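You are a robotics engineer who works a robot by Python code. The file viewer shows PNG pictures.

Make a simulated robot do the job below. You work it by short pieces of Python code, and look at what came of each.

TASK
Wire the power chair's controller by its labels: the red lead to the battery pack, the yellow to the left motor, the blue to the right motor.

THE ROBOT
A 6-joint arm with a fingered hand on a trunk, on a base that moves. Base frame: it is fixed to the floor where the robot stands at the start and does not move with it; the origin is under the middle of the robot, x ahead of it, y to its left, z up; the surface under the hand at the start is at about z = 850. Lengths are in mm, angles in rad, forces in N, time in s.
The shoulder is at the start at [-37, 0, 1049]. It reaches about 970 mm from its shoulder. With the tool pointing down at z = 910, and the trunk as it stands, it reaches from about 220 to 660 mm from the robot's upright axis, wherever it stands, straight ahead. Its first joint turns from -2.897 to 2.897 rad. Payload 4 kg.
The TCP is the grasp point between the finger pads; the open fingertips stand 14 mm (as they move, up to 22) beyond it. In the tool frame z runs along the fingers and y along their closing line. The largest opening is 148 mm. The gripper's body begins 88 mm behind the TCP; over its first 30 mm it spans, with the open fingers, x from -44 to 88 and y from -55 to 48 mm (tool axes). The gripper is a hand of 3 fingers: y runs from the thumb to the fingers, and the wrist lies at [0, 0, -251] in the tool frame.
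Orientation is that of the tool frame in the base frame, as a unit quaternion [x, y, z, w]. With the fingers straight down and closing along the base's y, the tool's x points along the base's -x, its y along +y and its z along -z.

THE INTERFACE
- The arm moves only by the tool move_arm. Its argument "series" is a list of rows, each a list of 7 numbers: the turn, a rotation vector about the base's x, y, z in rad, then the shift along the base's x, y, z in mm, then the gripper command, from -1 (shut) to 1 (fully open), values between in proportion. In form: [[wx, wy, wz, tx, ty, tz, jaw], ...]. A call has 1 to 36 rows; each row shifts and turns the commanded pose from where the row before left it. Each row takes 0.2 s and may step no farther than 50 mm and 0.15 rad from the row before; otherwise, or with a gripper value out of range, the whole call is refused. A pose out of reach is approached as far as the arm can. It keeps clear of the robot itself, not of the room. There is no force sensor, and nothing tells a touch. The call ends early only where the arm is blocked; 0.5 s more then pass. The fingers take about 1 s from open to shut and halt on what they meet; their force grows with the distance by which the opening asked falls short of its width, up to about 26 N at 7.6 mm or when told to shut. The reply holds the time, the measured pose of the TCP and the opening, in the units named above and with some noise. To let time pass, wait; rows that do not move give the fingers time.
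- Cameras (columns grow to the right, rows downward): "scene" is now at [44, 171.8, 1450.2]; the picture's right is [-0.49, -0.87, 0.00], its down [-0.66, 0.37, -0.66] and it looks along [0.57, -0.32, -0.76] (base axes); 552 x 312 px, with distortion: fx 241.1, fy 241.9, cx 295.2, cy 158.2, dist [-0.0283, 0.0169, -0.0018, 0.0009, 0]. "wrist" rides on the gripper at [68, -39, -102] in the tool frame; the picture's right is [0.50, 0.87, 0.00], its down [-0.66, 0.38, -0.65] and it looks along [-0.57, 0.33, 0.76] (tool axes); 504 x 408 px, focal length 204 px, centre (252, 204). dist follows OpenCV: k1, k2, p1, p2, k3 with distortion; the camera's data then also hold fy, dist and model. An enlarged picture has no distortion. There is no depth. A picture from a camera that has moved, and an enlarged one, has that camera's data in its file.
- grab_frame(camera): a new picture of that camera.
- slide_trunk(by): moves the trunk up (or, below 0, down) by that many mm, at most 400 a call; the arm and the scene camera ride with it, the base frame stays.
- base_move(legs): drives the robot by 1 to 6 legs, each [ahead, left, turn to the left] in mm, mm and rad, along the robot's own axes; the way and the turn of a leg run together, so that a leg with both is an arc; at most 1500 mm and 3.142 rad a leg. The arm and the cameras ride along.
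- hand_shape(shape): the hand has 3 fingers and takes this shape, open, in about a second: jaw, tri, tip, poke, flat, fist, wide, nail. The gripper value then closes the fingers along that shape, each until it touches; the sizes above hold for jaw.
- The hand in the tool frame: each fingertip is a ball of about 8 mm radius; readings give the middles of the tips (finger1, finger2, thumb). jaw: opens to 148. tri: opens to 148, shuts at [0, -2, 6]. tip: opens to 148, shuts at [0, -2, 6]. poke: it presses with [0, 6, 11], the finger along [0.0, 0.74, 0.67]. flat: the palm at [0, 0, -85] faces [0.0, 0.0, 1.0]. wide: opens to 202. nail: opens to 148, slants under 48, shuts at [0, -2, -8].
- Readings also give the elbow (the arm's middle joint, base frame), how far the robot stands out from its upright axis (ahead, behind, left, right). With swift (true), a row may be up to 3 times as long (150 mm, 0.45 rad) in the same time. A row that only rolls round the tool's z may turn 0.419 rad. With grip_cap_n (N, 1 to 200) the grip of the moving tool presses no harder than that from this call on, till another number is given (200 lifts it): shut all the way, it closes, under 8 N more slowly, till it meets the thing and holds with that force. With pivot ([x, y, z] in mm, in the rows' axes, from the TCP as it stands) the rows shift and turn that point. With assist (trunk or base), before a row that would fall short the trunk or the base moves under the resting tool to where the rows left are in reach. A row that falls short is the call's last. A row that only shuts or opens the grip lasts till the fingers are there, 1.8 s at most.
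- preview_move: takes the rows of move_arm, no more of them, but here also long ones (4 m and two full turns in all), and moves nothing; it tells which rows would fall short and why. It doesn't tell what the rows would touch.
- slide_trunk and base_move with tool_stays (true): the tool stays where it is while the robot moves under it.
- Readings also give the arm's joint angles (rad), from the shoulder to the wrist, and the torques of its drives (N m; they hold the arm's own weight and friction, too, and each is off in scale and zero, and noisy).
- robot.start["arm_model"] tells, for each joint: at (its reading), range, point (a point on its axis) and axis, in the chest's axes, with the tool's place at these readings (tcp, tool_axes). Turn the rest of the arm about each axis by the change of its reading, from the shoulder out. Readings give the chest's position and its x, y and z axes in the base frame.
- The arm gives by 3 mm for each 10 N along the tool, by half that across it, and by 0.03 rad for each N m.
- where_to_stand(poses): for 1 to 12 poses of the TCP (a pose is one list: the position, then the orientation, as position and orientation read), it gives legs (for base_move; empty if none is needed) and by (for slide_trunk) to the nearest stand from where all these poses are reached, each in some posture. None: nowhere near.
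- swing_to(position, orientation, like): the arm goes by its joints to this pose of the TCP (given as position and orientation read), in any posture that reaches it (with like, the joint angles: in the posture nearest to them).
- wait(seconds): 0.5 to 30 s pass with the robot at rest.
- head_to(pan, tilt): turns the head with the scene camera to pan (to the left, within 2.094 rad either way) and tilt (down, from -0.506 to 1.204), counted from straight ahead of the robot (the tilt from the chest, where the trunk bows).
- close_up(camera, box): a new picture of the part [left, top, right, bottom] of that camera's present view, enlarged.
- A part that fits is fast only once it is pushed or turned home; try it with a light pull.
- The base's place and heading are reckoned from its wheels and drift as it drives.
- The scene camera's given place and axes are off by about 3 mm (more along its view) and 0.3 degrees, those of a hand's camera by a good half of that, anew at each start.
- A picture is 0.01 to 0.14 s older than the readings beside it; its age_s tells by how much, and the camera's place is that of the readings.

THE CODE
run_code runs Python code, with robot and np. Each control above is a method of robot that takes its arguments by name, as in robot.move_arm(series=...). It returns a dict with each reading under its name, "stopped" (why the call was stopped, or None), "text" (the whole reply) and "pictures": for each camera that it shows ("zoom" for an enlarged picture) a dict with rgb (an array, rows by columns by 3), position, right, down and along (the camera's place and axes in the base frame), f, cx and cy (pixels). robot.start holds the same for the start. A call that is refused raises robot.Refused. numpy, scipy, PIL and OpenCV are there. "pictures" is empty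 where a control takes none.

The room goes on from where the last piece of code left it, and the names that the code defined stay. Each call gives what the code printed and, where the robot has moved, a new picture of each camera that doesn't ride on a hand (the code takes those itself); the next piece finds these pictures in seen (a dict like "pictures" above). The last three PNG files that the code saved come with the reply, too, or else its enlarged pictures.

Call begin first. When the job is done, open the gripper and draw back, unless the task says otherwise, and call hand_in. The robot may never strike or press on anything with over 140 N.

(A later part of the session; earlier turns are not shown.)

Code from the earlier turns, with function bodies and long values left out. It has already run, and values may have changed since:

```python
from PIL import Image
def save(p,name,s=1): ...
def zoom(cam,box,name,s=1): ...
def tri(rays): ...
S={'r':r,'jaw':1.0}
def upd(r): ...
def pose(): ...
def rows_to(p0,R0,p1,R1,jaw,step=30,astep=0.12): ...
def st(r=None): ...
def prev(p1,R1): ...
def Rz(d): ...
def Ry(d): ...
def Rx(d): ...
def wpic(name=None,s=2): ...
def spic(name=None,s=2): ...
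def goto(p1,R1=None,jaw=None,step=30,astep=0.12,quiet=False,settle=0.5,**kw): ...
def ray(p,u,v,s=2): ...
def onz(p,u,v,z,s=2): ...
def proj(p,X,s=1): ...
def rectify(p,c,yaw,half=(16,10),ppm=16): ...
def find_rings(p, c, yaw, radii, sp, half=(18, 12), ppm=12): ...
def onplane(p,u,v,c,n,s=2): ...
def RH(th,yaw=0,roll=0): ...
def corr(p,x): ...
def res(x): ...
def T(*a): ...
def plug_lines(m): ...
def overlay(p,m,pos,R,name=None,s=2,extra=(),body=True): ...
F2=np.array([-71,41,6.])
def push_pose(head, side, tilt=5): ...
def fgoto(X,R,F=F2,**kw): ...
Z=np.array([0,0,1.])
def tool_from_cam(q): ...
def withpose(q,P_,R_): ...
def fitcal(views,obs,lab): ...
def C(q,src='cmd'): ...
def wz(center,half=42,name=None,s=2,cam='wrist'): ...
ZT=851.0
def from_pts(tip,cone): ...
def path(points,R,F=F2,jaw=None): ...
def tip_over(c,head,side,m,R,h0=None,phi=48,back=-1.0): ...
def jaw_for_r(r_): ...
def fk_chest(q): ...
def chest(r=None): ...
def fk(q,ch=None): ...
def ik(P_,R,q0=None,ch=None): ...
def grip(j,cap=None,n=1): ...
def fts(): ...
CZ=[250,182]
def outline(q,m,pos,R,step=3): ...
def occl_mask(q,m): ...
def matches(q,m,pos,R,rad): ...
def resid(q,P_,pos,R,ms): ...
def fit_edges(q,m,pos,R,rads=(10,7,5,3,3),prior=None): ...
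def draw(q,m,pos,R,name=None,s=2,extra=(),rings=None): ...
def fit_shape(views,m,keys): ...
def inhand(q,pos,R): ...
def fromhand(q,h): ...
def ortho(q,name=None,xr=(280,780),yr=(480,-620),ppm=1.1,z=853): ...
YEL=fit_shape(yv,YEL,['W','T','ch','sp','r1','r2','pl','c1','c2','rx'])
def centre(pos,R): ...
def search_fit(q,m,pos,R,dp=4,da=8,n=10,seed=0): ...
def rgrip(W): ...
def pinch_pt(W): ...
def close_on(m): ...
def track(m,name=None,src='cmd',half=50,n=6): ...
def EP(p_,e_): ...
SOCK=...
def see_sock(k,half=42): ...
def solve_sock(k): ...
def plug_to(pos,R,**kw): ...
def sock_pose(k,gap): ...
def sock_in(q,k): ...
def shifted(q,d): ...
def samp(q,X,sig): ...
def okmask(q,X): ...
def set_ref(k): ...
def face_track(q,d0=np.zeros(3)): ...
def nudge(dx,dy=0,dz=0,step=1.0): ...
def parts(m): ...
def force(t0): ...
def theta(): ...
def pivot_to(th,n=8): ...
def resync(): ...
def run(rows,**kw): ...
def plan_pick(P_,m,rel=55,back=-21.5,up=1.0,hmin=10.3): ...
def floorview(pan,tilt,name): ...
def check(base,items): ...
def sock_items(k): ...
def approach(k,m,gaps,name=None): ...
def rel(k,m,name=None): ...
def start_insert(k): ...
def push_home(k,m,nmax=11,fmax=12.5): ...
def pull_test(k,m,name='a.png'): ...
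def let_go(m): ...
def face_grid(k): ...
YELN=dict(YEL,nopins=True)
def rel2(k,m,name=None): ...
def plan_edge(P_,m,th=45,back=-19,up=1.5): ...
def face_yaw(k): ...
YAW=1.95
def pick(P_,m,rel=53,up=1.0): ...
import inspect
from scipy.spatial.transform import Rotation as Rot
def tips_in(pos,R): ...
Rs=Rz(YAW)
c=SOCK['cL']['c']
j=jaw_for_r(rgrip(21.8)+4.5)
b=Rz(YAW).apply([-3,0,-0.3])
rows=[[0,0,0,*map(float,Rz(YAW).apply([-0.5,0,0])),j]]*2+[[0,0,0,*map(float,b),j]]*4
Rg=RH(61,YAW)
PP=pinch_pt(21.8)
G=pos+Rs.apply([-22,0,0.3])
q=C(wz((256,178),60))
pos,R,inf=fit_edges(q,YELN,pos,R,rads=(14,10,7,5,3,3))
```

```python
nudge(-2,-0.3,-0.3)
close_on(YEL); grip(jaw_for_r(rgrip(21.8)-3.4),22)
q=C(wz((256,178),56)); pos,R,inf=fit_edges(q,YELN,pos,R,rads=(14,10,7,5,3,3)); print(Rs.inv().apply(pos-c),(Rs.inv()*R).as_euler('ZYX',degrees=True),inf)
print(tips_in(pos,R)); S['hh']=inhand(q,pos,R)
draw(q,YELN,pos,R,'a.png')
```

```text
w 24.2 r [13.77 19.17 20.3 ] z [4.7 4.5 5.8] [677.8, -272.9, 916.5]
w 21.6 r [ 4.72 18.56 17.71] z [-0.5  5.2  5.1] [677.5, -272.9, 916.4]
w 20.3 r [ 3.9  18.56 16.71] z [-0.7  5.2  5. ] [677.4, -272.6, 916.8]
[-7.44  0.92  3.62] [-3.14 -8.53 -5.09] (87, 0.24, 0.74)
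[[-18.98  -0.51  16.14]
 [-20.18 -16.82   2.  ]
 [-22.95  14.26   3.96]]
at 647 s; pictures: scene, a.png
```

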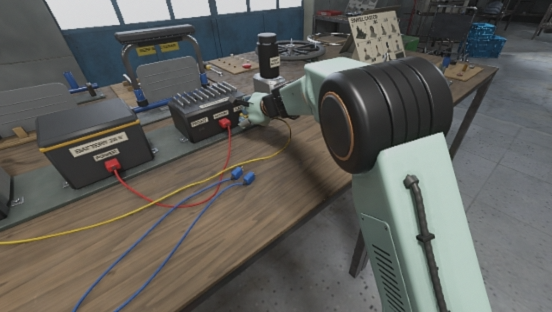

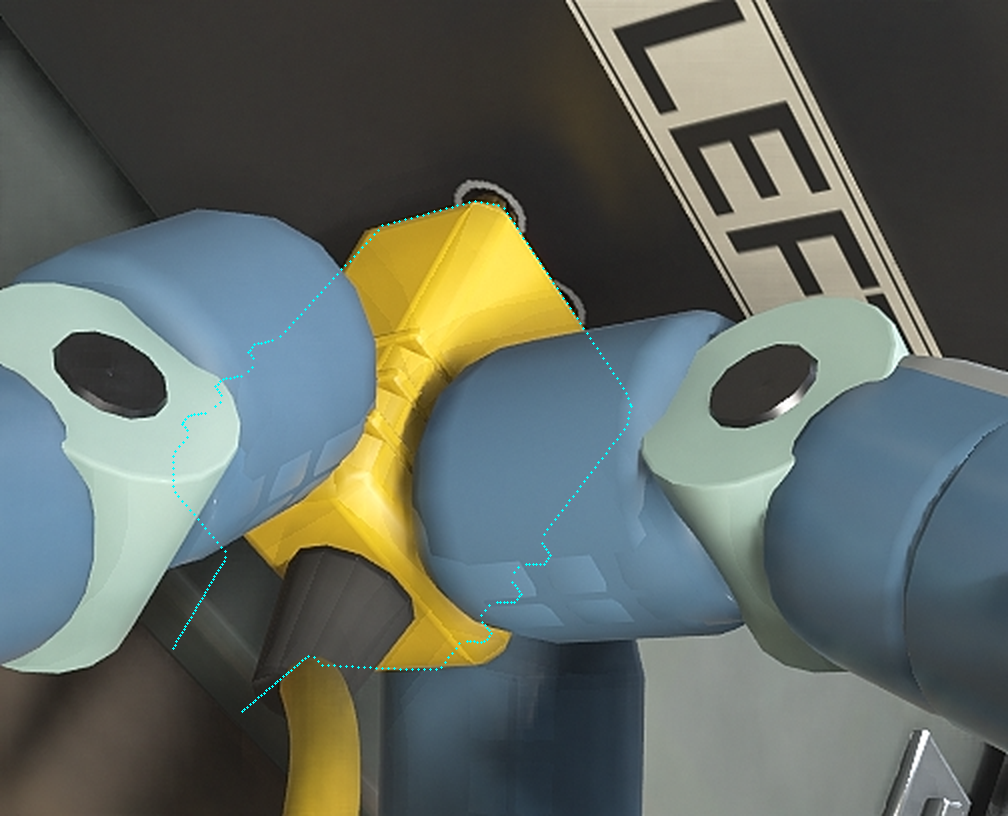

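```python
p=wz((256,178),56); q=C(p)
best=max([fit_edges(q,YELN,c+Rs.apply([x,y,z]),Rs,rads=(10,7,5,3,3)) for x in (-7,-5.5,-4) for y in (0,1.5) for z in (0,1.5,3)],key=lambda t:t[2][0]*t[2][2])
pos,R,inf=best; print(Rs.inv().apply(pos-c),(Rs.inv()*R).as_euler('ZYX',degrees=True),inf)
S['hh']=inhand(q,pos,R); draw(q,YELN,pos,R,'c.png')
S['q']=q; S['sc']=(c,c,1); S['bias']=(tool_from_cam(q)[0]+q['tcp'][0])/2-q['cmd'][0]; set_ref('cL'); S['d']=np.zeros(3); S['t0']=np.array(S['r']['joint torques']); S['depth']=-5.5
for i in range(3):
    nudge(2); f_,F=rel2('cL',YELN,'a.png'); fts()
    if F[0]>12.5: break
```

```text
[-5.53  0.43  0.5 ] [1.67 2.64 0.39] (101, 0.15, 0.97)
ref pts 4673
lag [-2.04  0.08  0.66] rms 0.04 | face [-5.94  0.67  0.92] on axis -5.00 ang [1.96 3.27 0.34] (103, 0.14, 0.97) F [2.43 0.06 0.43]
w 20.4 r [ 3.9  18.56 16.71] z [-0.7  5.2  5. ]
lag [-3.1  -0.39  0.31] rms 0.03 | face [-5.27  0.32  0.48] on axis -4.80 ang [2.27 3.3  0.51] (103, 0.14, 0.95) F [ 5.02  0.34 -0.36]
w 20.5 r [ 3.9  18.56 16.71] z [-0.7  5.2  5. ]
lag [-3.84 -0.8   0.17] rms 0.08 | face [-4.43 -0.09  0.06] on axis -4.43 ang [2.28 3.97 0.5 ] (109, 0.14, 0.96) F [ 8.21  0.83 -0.23]
w 20.6 r [ 3.9  18.56 16.71] z [-0.7  5.2  5. ]
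at 650 s; pictures: scene, c.png, a.png
```

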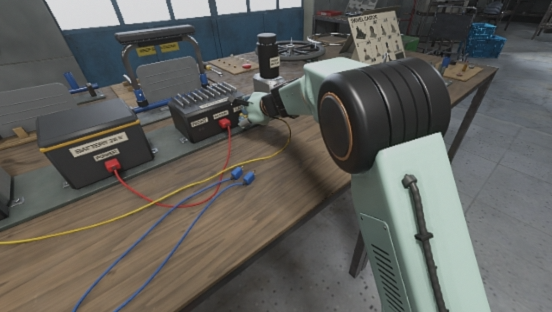

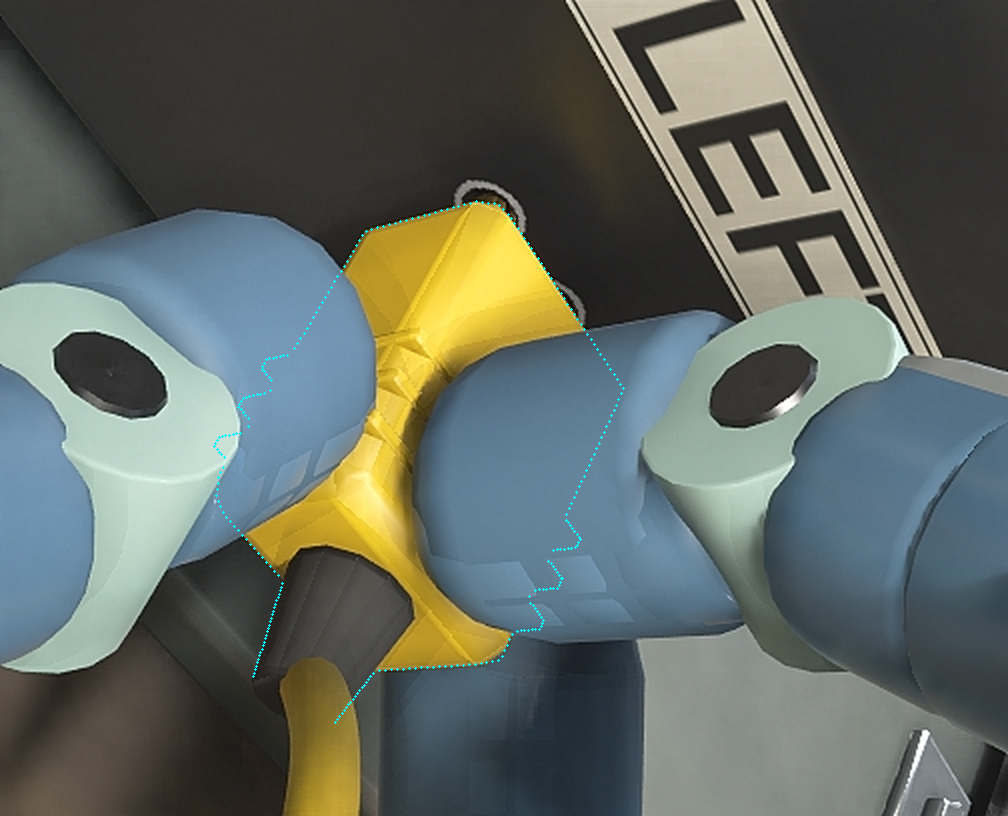

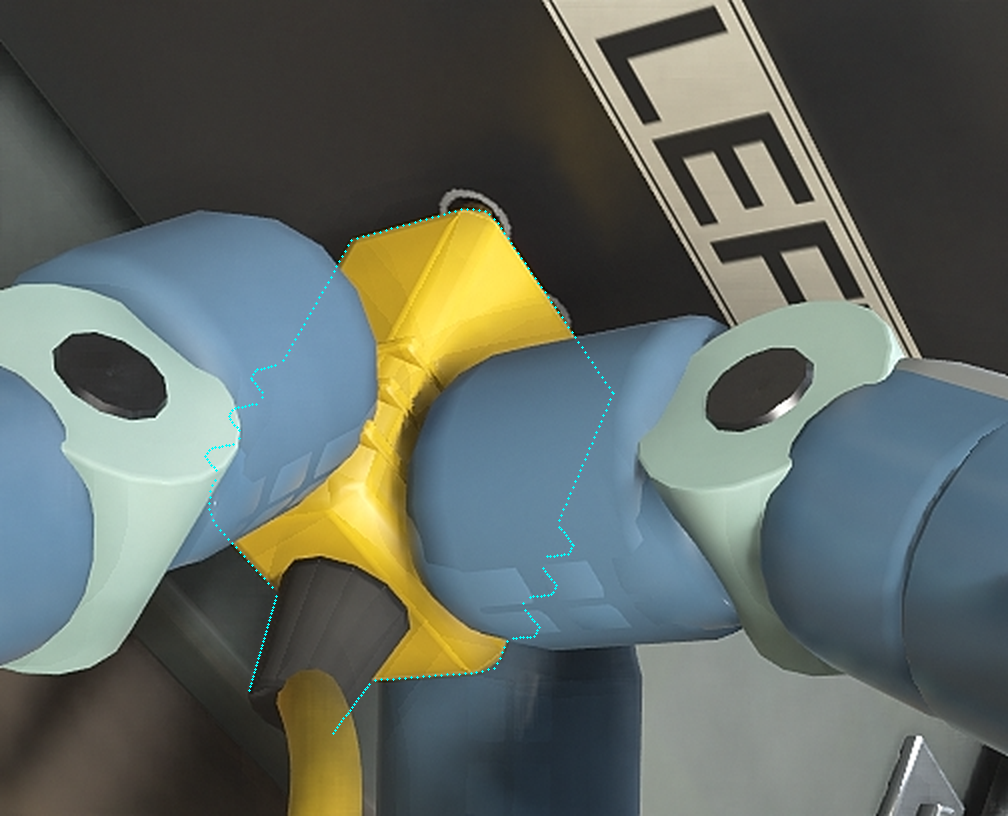

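```python
nudge(0,0.7,-1.2); rel2('cL',YELN)
for i in range(6):
    nudge(2); f_,F=rel2('cL',YELN,'a.png'); 
    if F[0]>12.5 or np.linalg.norm(F[1:])>8: break
fts()
```

```text
lag [-6.34  0.16  2.93] rms 0.12 | face [-6.77  1.44  1.82] on axis -4.87 ang [2.19 3.38 0.44] (104, 0.14, 0.96) F [ 7.82  2.14 -1.02]
lag [-6.79 -0.13  2.52] rms 0.1 | face [-5.52  1.2   1.44] on axis -4.00 ang [2.24 2.99 0.47] (112, 0.14, 0.97) F [10.97  1.59 -1.13]
lag [-5.44 -0.    2.19] rms 0.1 | face [-2.21  1.31  1.22] on axis -0.79 ang [2.33 2.51 0.54] (117, 0.16, 0.97) F [ 7.98  1.61 -0.72]
lag [-6.28 -0.06  1.96] rms 0.1 | face [-1.33  1.17  0.93] on axis -0.16 ang [2.01 2.23 0.54] (116, 0.15, 0.98) F [10.31  1.36 -0.33]
lag [-6.63 -0.44  2.07] rms 0.1 | face [-0.71  0.84  0.46] on axis -0.03 ang [1.92 2.14 0.53] (118, 0.15, 0.97) F [12.02  0.05 -0.57]
lag [-6.54 -0.4   2.07] rms 0.12 | face [-0.02  0.57 -0.03] on axis 0.21 ang [1.33 1.19 0.7 ] (116, 0.12, 0.97) F [12.95  1.56 -0.74]
w 20.7 r [ 1.52 18.56 16.71] z [-2.3  5.2  5. ]
at 657 s; pictures: scene, a.png
```

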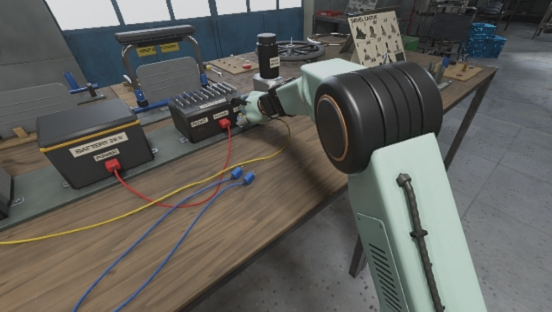

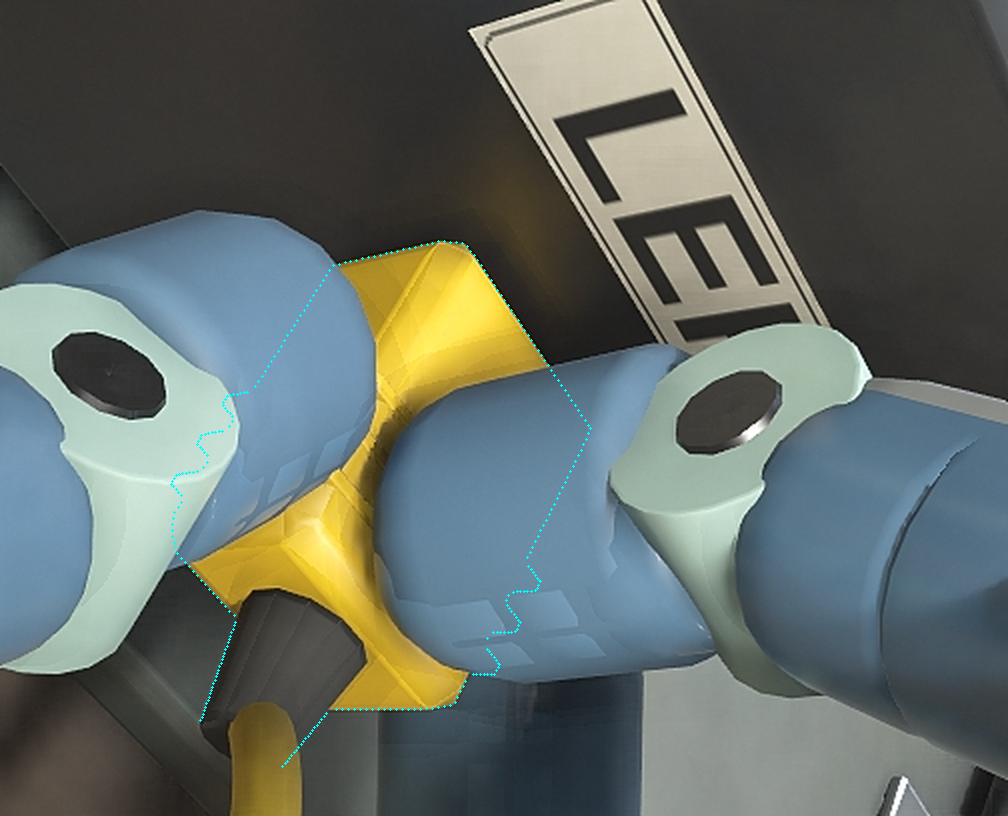

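```python
pull_test('cL',YELN); fts(); print(tips_in(c,Rs))
```

```text
pull: lag [0.05 0.09 1.78] rms 0.08 | face [-0.62  1.    0.33] on axis 0.06 ang [ 1.58 -0.12  0.27] (117, 0.13, 0.97) F [-2.7   0.03 -2.05]
press: lag [-6.54  0.2   3.24] rms 0.12 | face [-1.43  1.54  1.05] on axis -0.06 ang [1.44 0.41 0.79] (115, 0.12, 0.97) F [ 9.52  0.39 -1.78]
rest: lag [-1.01 -0.23  1.95] rms 0.08 | face [-0.36  0.9   0.11] on axis 0.12 ang [ 1.38 -0.06  0.62] (119, 0.14, 0.96) F [ 1.03  0.85 -2.17]
w 20.0 r [ 1.26 17.73 16.71] z [-2.9  4.9  5. ]
[[-23.03   2.59  15.71]
 [-20.08 -14.11   5.06]
 [-20.94  16.5    3.03]]
at 670 s; pictures: scene, a.png
```

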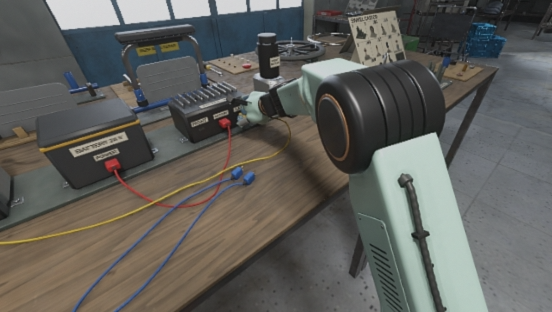

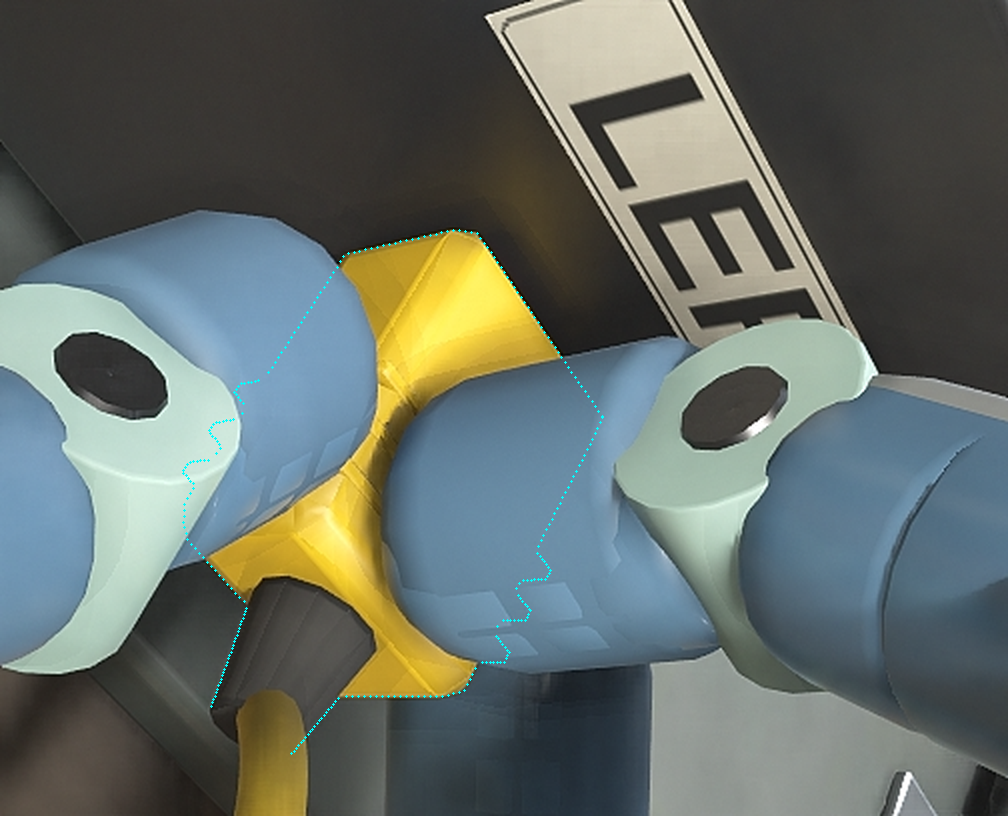

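```python
let_go(YEL)
goto(S['cp']+Rs.apply([-40,0,40]),step=12)
wpic('a.png'); spic('c.png'); st()
```

```text
w 31.4 r [23.67 23.14 24.9 ] z [5.9 6.1 5.4]
at [ 654.7 -273.8  951.7] err [0.93 1.09 0.82] [ 0.31  0.1  -0.11] j [0.398, 0.223, 0.0, 1.524, 1.323, 0.424, -0.375] w 31.4
at [ 613.8 -275.7  992.6] err [0.01 0.55 1.72] [ 0.31  0.1  -0.11] j [0.447, 0.099, 0.0, 1.599, 1.248, 0.485, -0.298] w 31.4
t 677.6 p [613.8, -275.7, 992.6] q [0.829, 0.235, 0.492, 0.121] w 31.4 j [0.447, 0.099, 0.0, 1.599, 1.248, 0.485, -0.298] base [-50.1, -99.2, 0.001] trunk [-7.0, 310.0]
at 678 s; pictures: scene, b.png, a.png, c.png
```

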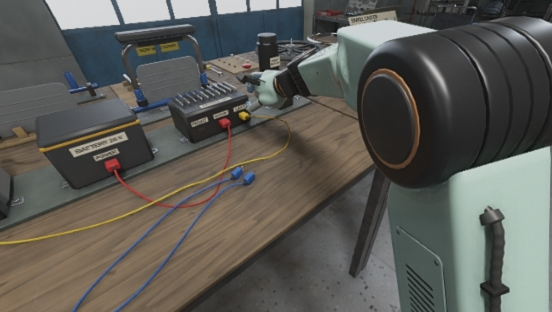

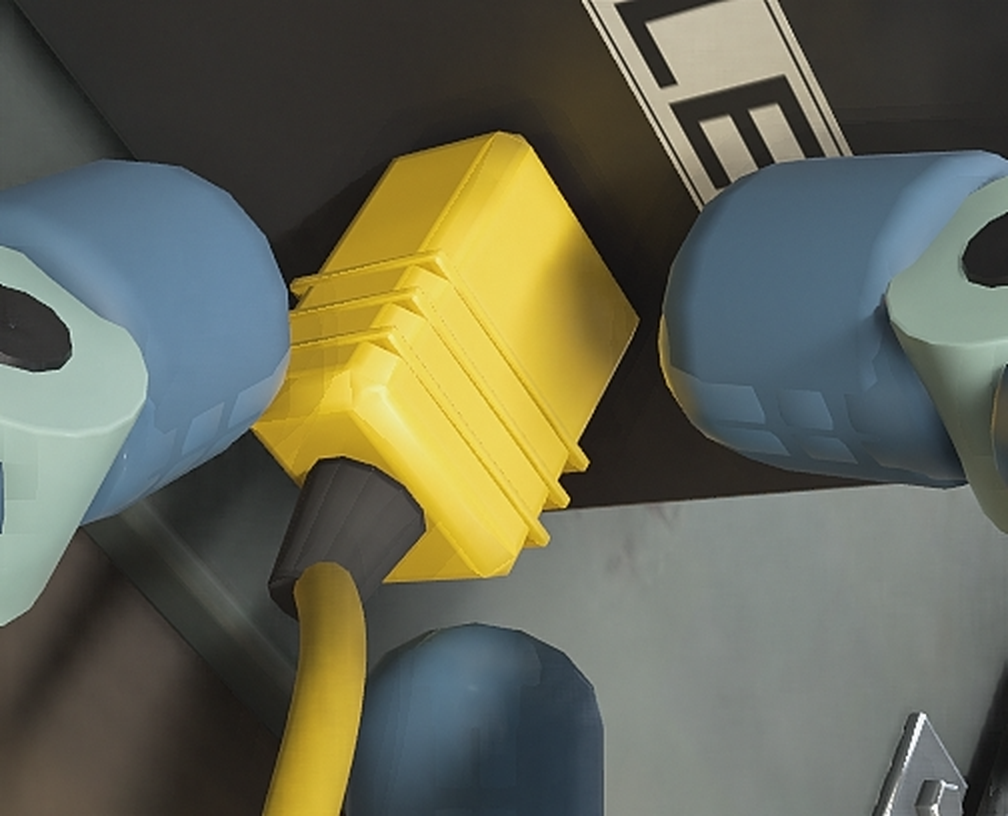

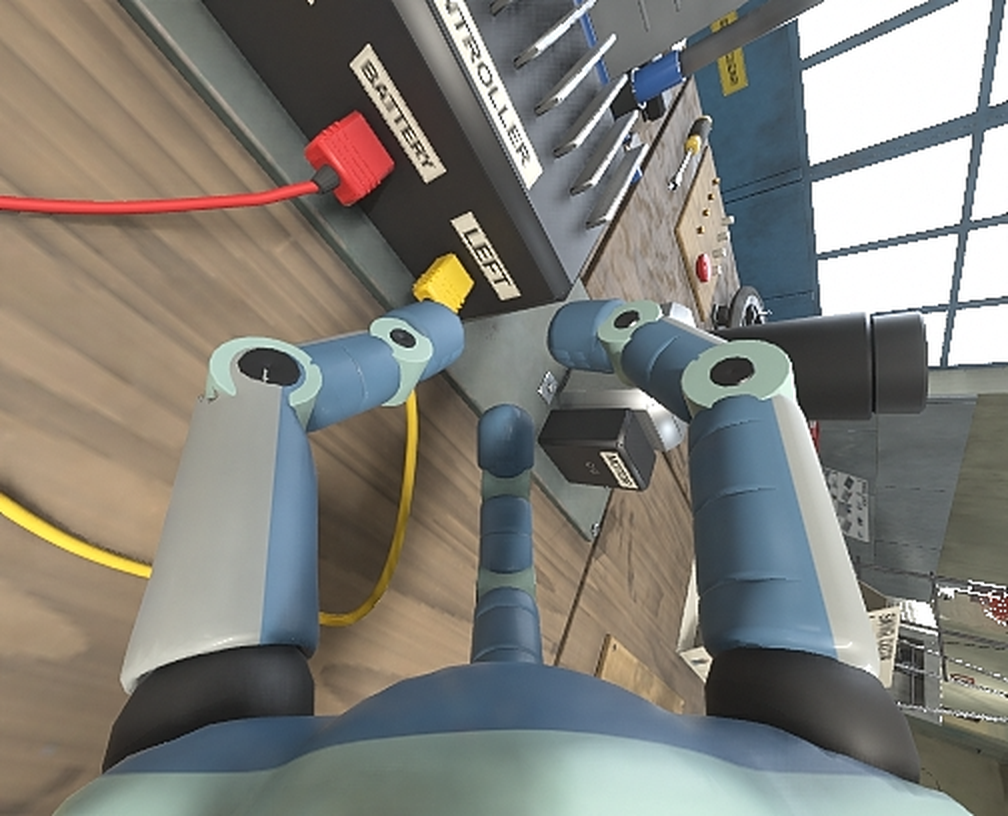

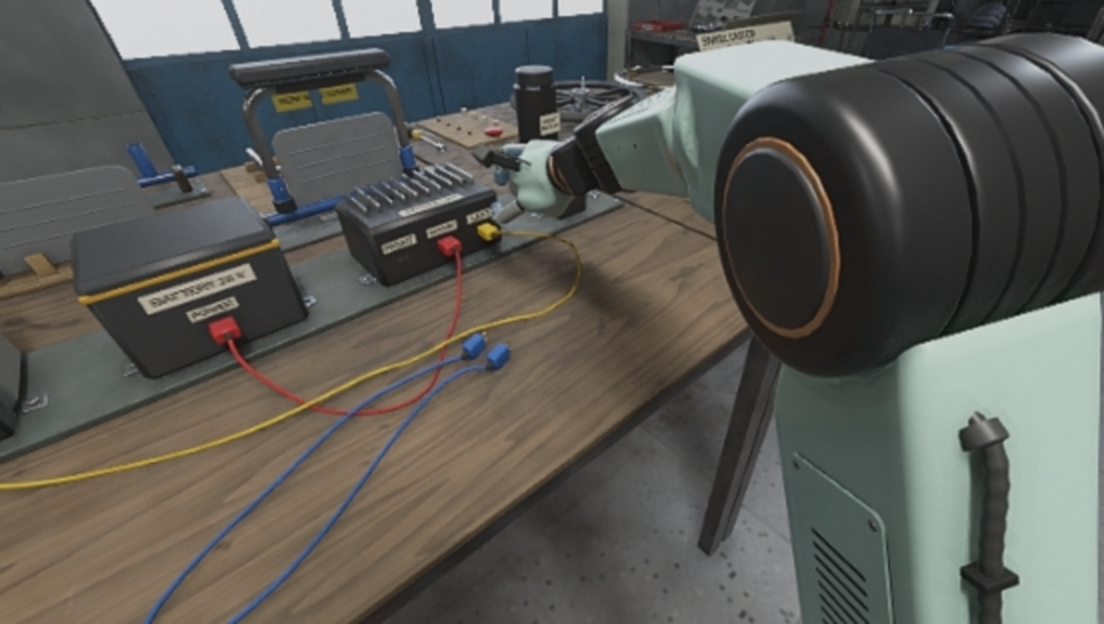

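```python
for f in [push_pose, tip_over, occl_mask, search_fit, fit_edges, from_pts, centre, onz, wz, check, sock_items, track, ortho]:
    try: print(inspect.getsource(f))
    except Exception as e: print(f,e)
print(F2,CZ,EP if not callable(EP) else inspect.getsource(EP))
wz(np.array([490,-150,860.]),28,'a.png',cam='scene')
```

```text
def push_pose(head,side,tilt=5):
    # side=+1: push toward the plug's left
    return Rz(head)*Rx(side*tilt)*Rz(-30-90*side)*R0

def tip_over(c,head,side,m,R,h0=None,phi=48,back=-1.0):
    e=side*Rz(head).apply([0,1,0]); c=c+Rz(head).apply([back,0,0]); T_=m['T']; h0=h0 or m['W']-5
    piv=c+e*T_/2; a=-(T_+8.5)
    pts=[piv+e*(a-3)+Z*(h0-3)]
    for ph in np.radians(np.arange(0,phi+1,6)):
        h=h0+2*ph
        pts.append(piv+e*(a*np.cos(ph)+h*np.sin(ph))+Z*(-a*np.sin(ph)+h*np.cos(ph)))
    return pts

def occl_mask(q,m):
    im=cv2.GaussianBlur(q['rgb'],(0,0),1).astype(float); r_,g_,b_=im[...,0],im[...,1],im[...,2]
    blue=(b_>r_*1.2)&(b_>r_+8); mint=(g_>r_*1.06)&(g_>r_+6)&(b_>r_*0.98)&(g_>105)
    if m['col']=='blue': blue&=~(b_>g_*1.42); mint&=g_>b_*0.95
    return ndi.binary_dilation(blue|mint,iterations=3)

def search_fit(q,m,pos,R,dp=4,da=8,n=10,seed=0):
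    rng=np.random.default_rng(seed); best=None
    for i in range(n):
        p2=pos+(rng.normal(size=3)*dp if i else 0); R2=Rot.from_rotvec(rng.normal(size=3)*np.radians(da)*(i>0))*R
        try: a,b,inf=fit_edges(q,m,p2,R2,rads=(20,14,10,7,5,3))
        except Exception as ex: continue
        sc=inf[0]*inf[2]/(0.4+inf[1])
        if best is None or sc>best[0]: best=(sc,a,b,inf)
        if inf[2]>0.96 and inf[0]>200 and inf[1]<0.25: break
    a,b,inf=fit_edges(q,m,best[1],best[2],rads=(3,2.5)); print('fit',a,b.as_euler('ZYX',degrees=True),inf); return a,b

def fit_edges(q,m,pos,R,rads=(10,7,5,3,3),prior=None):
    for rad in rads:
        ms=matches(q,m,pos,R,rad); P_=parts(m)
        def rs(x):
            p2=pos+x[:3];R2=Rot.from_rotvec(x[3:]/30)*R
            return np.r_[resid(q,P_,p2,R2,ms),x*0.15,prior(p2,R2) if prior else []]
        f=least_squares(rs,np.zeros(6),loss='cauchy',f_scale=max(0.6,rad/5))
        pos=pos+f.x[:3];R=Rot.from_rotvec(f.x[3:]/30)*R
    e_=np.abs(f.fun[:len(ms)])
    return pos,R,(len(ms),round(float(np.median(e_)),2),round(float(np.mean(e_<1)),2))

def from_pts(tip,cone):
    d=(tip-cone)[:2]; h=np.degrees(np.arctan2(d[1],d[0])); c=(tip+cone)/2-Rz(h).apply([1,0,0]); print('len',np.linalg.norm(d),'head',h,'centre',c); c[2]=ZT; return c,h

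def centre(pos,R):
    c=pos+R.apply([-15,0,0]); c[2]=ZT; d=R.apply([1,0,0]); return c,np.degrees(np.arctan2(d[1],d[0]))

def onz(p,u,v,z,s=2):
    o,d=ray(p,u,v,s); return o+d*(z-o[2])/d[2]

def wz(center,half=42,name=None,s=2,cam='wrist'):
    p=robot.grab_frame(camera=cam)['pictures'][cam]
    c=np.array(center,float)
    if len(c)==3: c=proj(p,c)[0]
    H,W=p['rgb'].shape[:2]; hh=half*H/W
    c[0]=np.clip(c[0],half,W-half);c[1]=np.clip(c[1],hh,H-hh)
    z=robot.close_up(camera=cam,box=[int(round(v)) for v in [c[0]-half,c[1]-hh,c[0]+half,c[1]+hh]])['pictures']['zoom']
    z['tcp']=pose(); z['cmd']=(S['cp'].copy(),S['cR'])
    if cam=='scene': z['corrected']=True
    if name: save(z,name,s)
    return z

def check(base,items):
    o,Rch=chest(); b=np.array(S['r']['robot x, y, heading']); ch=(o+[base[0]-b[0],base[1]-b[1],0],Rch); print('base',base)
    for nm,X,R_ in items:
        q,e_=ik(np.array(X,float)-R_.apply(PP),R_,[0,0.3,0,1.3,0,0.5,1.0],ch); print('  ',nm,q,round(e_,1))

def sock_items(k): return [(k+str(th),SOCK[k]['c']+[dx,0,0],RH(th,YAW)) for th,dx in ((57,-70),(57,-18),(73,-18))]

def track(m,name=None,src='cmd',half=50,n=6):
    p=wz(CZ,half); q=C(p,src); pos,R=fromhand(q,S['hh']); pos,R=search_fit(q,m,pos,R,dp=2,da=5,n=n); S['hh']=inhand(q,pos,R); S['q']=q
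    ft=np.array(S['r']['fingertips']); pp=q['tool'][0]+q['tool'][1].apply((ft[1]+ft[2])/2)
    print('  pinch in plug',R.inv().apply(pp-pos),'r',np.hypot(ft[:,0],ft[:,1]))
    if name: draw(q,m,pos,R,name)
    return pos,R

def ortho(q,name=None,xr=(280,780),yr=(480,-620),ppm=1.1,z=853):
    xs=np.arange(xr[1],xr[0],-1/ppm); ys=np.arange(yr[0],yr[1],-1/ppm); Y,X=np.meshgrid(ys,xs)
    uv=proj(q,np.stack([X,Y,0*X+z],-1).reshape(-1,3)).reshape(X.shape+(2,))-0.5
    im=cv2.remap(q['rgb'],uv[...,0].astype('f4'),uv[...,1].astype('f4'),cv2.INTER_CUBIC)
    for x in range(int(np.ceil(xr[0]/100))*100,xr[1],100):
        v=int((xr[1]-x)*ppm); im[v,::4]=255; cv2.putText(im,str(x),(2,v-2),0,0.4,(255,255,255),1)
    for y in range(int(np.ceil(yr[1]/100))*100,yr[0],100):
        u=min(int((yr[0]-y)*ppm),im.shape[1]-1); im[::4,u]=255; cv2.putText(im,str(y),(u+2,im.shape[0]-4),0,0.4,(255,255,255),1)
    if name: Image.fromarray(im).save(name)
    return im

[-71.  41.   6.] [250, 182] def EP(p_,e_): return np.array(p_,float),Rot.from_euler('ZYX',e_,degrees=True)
at 678 s; pictures: a.png
```

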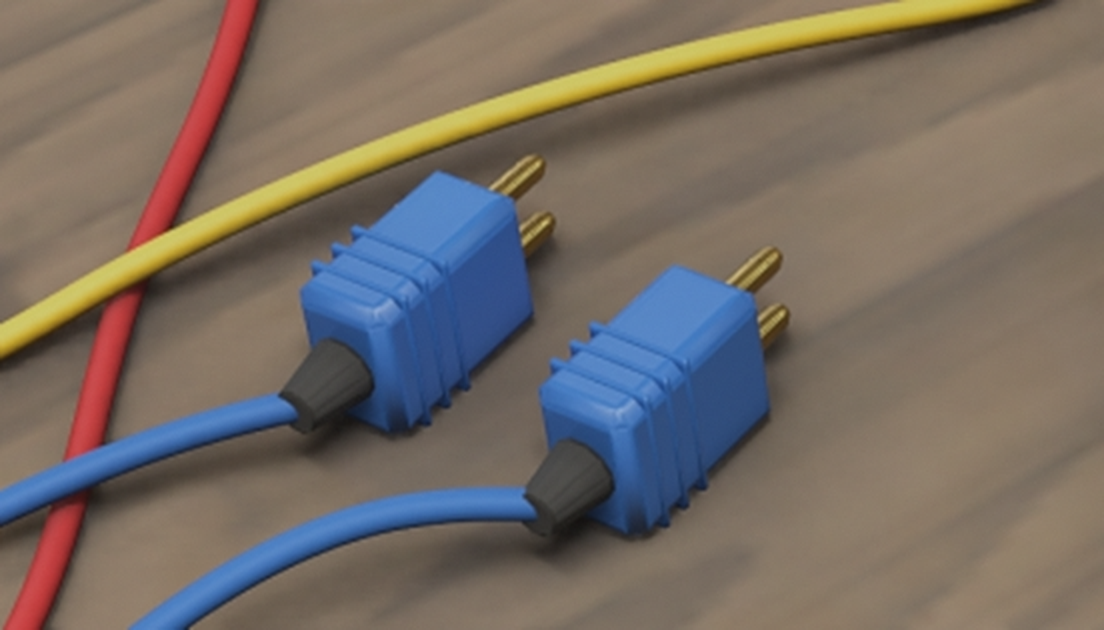

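```python
BLU=dict(YEL,col='blue'); BLUN=dict(BLU,nopins=True)
q=wz(np.array([490,-150,860.]),28,'a.png',cam='scene')
for nm,tp,cn in (('far',(541,162),(292,412)),('near',(776,255),(533,515))):
    t=onz(q,*tp,ZT+16); cc=onz(q,*cn,ZT+11); print(nm,t,cc); print(from_pts(t,cc))
for uv in [(0,340),(135,265),(300,185),(430,130),(600,80),(800,35),(1000,0)]:
    print('yellow',onz(q,*uv,ZT+6))
for uv in [(20,620),(90,420),(135,265),(240,5)]: print('red',onz(q,*uv,ZT+3))
p=robot.grab_frame(camera='scene')['pictures']['scene']
z=robot.close_up(camera='scene',box=[60,90,330,243])['pictures']['zoom']
ortho(z,'b.png',xr=(330,760),yr=(150,-420),ppm=1.8)
```

```text
far [ 512.31 -161.34  867.  ] [ 493.92 -113.12  862.  ]
len 51.61877641151224 head -69.12181276923906 centre [ 502.76 -136.3   864.5 ]
(array([ 502.76, -136.3 ,  851.  ]), np.float64(-69.12181276923906))
near [ 475.03 -175.22  867.  ] [ 456.95 -127.1   862.  ]
len 51.39852729912122 head -69.40502966959885 centre [ 465.64 -150.23  864.5 ]
(array([ 465.64, -150.23,  851.  ]), np.float64(-69.40502966959885))
yellow [537.36 -92.21 857.  ]
yellow [ 539.99 -113.07  857.  ]
yellow [ 541.03 -138.47  857.  ]
yellow [ 540.28 -158.35  857.  ]
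yellow [ 534.81 -182.61  857.  ]
yellow [ 525.39 -210.22  857.  ]
yellow [ 513.72 -237.15  857.  ]
red [489.69 -71.72 854.  ]
red [518.44 -95.29 854.  ]
red [ 543.6  -114.28  854.  ]
red [ 587.92 -153.15  854.  ]
at 678 s; pictures: a.png, b.png
```

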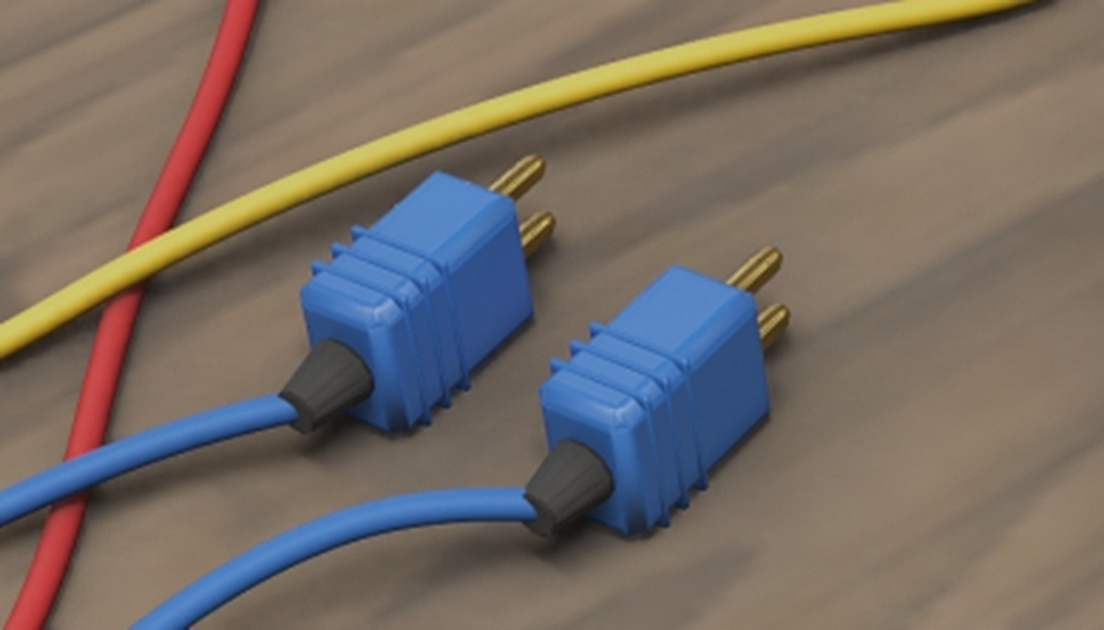

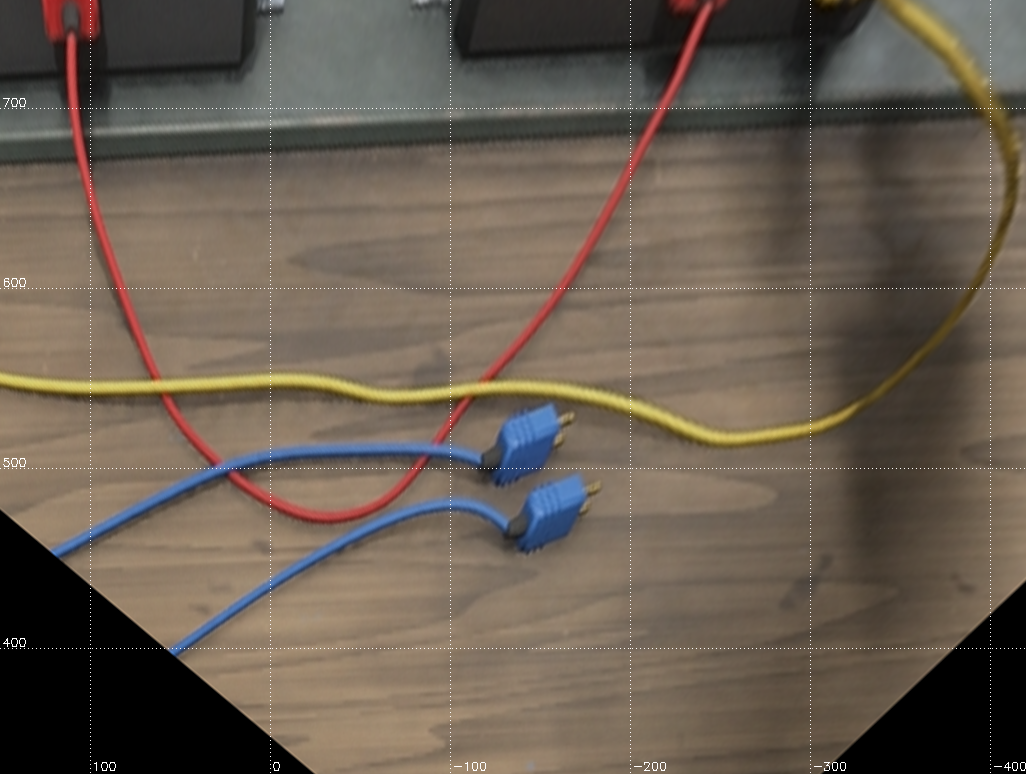

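```python
cF,hF=np.array([502.76,-136.3,ZT]),-69.1; cN,hN=np.array([465.64,-150.23,ZT]),-69.4
Rp=push_pose(hN,-1,8)
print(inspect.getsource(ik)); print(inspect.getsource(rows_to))
for X in (cF+Z*60,cF+Z*15,cN+Z*10):
    print(ik(X-Rp.apply(F2),Rp,[0,0.3,0,1.3,0,0.5,1.0],chest()))
for base in ((-50,-99),(-50,50),(-100,50),(0,100)):
    check(base,[('pick',np.array([483,-137,860.]),RH(53,-69)),('up',np.array([483,-137,950.]),RH(53,-69)),('mid',np.array([560,-137,950.]),RH(45,-30))]+sock_items('cR'))
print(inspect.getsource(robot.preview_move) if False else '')
pv=robot.preview_move(series=rows_to(S['cp'],S['cR'],cN+Z*130-Rp.apply(F2),Rp,1,40,0.14)); print(pv['text'])
```

```text
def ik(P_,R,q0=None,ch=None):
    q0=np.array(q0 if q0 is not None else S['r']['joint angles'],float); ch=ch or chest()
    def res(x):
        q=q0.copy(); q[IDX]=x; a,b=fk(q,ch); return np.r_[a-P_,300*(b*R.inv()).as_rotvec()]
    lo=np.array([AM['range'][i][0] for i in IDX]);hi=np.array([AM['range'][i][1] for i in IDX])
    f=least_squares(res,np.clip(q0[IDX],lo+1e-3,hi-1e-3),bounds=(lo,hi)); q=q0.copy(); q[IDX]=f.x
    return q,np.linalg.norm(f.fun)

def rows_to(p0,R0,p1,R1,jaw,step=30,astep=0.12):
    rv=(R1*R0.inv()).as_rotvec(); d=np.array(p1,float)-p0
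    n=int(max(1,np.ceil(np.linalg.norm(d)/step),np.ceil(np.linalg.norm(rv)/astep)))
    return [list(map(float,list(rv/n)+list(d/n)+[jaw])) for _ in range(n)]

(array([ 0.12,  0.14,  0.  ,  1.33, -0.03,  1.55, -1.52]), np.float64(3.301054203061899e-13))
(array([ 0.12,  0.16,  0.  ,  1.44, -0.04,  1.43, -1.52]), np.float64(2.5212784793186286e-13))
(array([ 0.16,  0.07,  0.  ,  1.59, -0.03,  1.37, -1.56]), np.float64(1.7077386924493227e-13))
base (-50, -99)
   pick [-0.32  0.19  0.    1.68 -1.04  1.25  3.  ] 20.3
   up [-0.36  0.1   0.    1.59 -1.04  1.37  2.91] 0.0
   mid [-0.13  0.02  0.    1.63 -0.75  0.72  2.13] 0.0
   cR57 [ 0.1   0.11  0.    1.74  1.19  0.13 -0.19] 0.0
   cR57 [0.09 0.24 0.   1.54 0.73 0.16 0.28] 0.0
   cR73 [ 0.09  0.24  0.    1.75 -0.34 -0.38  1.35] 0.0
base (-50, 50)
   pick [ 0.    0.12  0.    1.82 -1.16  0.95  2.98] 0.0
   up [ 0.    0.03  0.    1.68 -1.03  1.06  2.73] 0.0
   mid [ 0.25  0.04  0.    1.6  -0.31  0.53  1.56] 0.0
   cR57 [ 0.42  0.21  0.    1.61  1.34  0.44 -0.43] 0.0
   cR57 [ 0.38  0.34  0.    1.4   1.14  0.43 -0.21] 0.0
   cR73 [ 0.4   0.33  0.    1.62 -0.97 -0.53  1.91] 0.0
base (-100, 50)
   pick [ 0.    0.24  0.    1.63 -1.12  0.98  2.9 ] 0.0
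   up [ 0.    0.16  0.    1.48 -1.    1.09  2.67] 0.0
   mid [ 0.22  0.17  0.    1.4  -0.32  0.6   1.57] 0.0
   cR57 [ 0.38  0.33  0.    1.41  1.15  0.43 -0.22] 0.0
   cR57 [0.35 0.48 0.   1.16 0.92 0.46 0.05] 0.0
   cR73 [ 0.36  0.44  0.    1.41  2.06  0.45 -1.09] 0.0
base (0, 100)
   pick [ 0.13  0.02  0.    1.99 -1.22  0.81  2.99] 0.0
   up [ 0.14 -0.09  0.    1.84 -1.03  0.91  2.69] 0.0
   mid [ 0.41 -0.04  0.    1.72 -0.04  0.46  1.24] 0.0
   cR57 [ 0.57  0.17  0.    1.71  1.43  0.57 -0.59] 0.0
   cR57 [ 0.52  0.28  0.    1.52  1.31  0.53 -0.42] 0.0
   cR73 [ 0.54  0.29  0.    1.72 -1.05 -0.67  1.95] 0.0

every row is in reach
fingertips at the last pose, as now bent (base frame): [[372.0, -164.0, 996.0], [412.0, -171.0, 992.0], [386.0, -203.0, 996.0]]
at 678 s; pictures: scene
```

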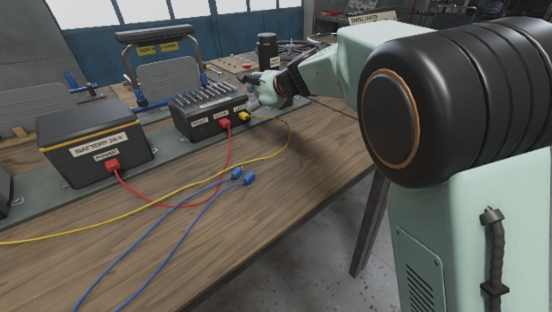

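```python
goto(S['cp']+[-60,0,10],step=25)
fgoto(cN+Z*140+[20,-100,0],Rp,jaw=1,step=30,astep=0.12)
r=upd(robot.base_move(legs=[[-50,170,0]])); print(r['text'][:200]); resync(); st()
upd(robot.head_to(pan=-0.75,tilt=0.7))
fgoto(cN+Z*90+[10,0,0],Rp,step=25)
wpic('a.png'); q=C(wz((cF+cN)/2+Z*10,55,'b.png'))
```

```text
at [ 556.8 -276.  1001.2] err [3.01 0.25 0.32] [ 0.21  0.07 -0.17] j [0.517, -0.042, 0.0, 1.773, 1.33, 0.543, -0.403] w 31.4
at [ 412.4 -278.1 1010.6] err [1.97 0.41 2.25] [ 0.1  -0.01  0.08] j [0.4, 0.215, 0.0, 0.997, 0.002, 1.806, -1.803] w 147.1
time_s: 686.6
position: [359.5, -109.7, 1009.2]
orientation: [0.08, 0.994, -0.028, -0.063]
width: 147.1
shape: jaw
fingertips: [[70.7, 41.4, 5.3], [-71.0, 41.3, 6.4], [-0.3, -81.5, 5.3]]
joint angles:
resync [ 359.15 -109.52 1009.17]
t 686.6 p [359.5, -109.7, 1009.2] q [0.08, 0.994, -0.028, -0.063] w 147.1 j [0.4, 0.215, 0.0, 0.997, 0.002, 1.805, -1.803] base [-97.5, 70.9, 0.001] trunk [-7.0, 310.0]
at [ 401.1 -178.1  959.5] err [0.67 0.41 1.15] [ 0.1  -0.01  0.19] j [0.489, 0.431, 0.0, 0.801, 0.014, 1.787, -1.887] w 147.1
at 690 s; pictures: scene, a.png, b.png
```

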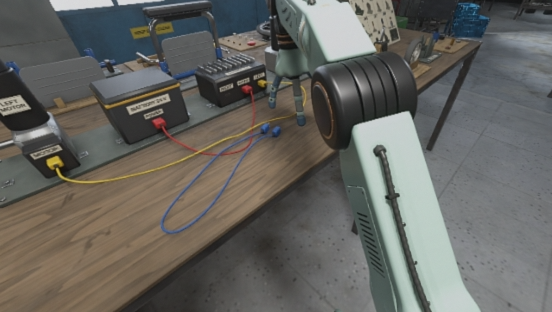

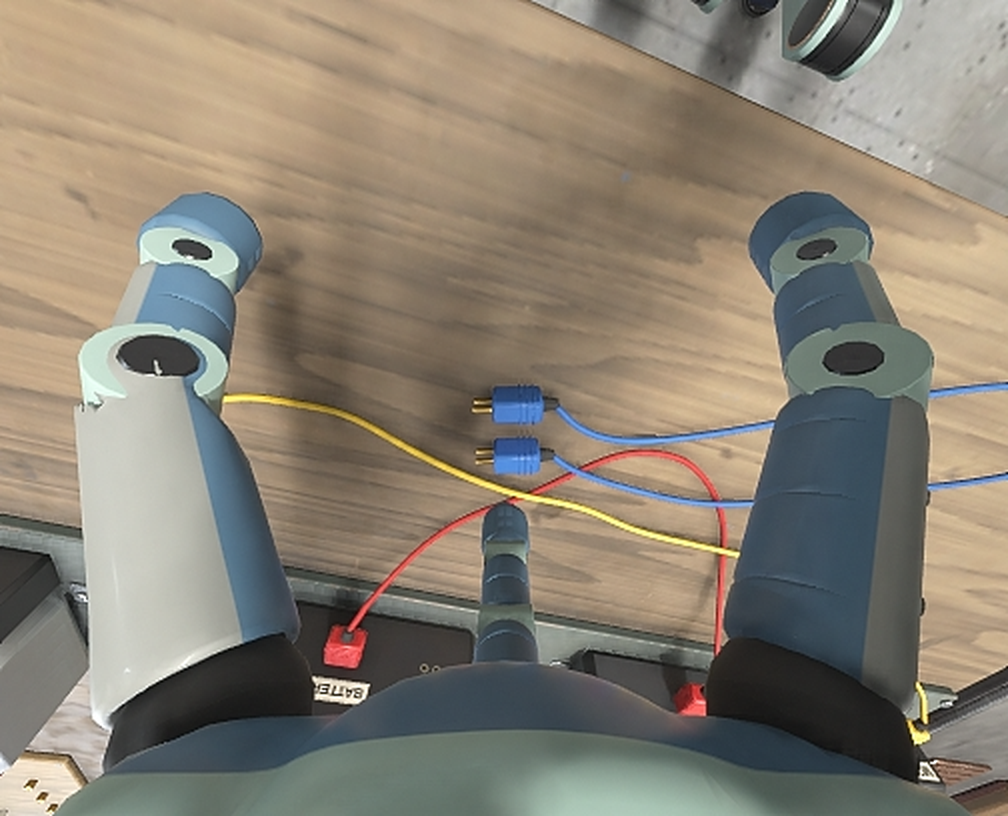

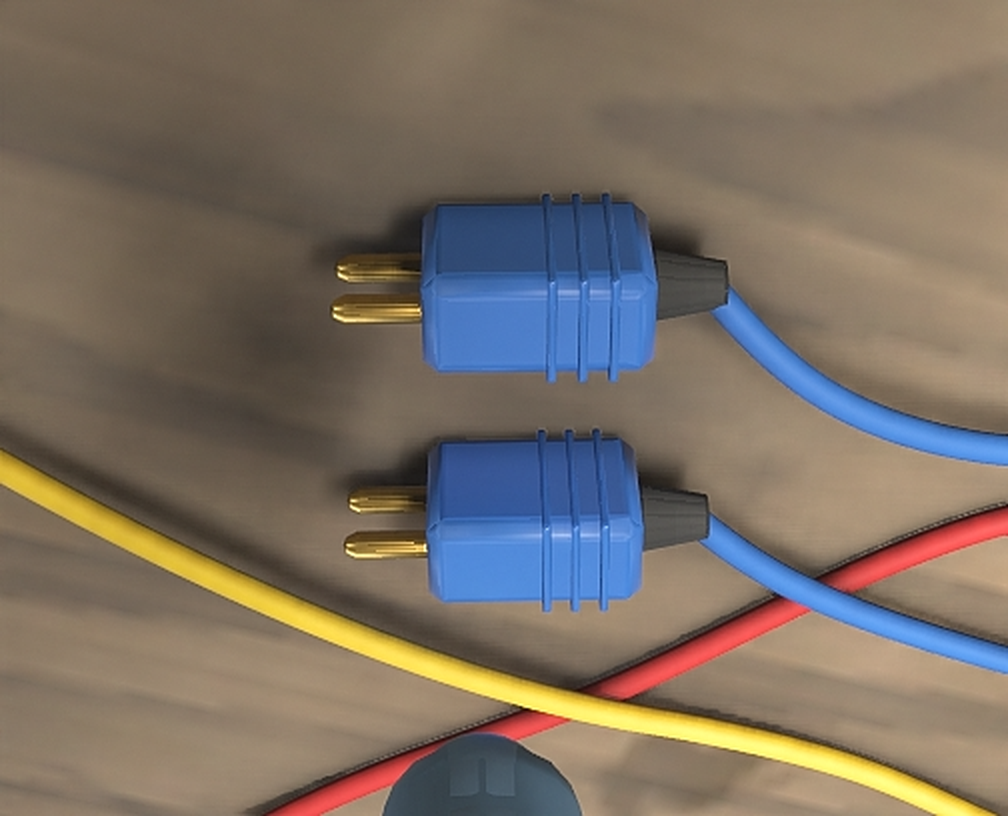

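```python
def edge_pose(c,h): 
    R=Rz(h)*Rx(90); return c+Z*11.5+Rz(h).apply([15,0,0]),R
res={}
for nm,tp,cn in (('far',(345,522),(708,516)),('near',(333,290),(728,283))):
    c_,h_=from_pts(onz(q,*tp,ZT+11.5),onz(q,*cn,ZT+11.5)); P=search_fit(q,BLU,*edge_pose(c_,h_),dp=2,da=4); res[nm]=P; print(centre(*P))
draw(q,BLU,*res['near'],'a.png')
im=q['rgb'].copy(); im[occl_mask(q,BLU)]=(255,0,255); Image.fromarray(im).resize((1008,816)).save('b.png')
for uv in [(480,240),(480,330),(480,475),(480,570),(850,400),(480,790),(440,780)]: print(uv,q['rgb'][uv[1]//2,uv[0]//2])
```

```text
len 51.766549970380694 head -68.68801459676394 centre [ 498.48 -133.35  862.5 ]
fit [ 506.01 -146.4   859.85] [-67.97   0.81  89.58] (118, 0.19, 0.92)
(array([ 500.38, -132.5 ,  851.  ]), np.float64(-67.96686923129816))
len 51.858373132235045 head -68.672440962693 centre [ 461.75 -146.93  862.5 ]
fit [ 469.43 -160.2   858.56] [-68.99   0.36  89.26] (127, 0.17, 0.97)
(array([ 464.05, -146.2 ,  851.  ]), np.float64(-68.99354402216942))
(480, 240) [ 47  73 114]
(480, 330) [ 76 125 199]
(480, 475) [ 56  87 150]
(480, 570) [ 84 142 220]
(850, 400) [ 79 136 213]
(480, 790) [60 75 85]
(440, 780) [54 66 73]
at 690 s; pictures: a.png, b.png
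```

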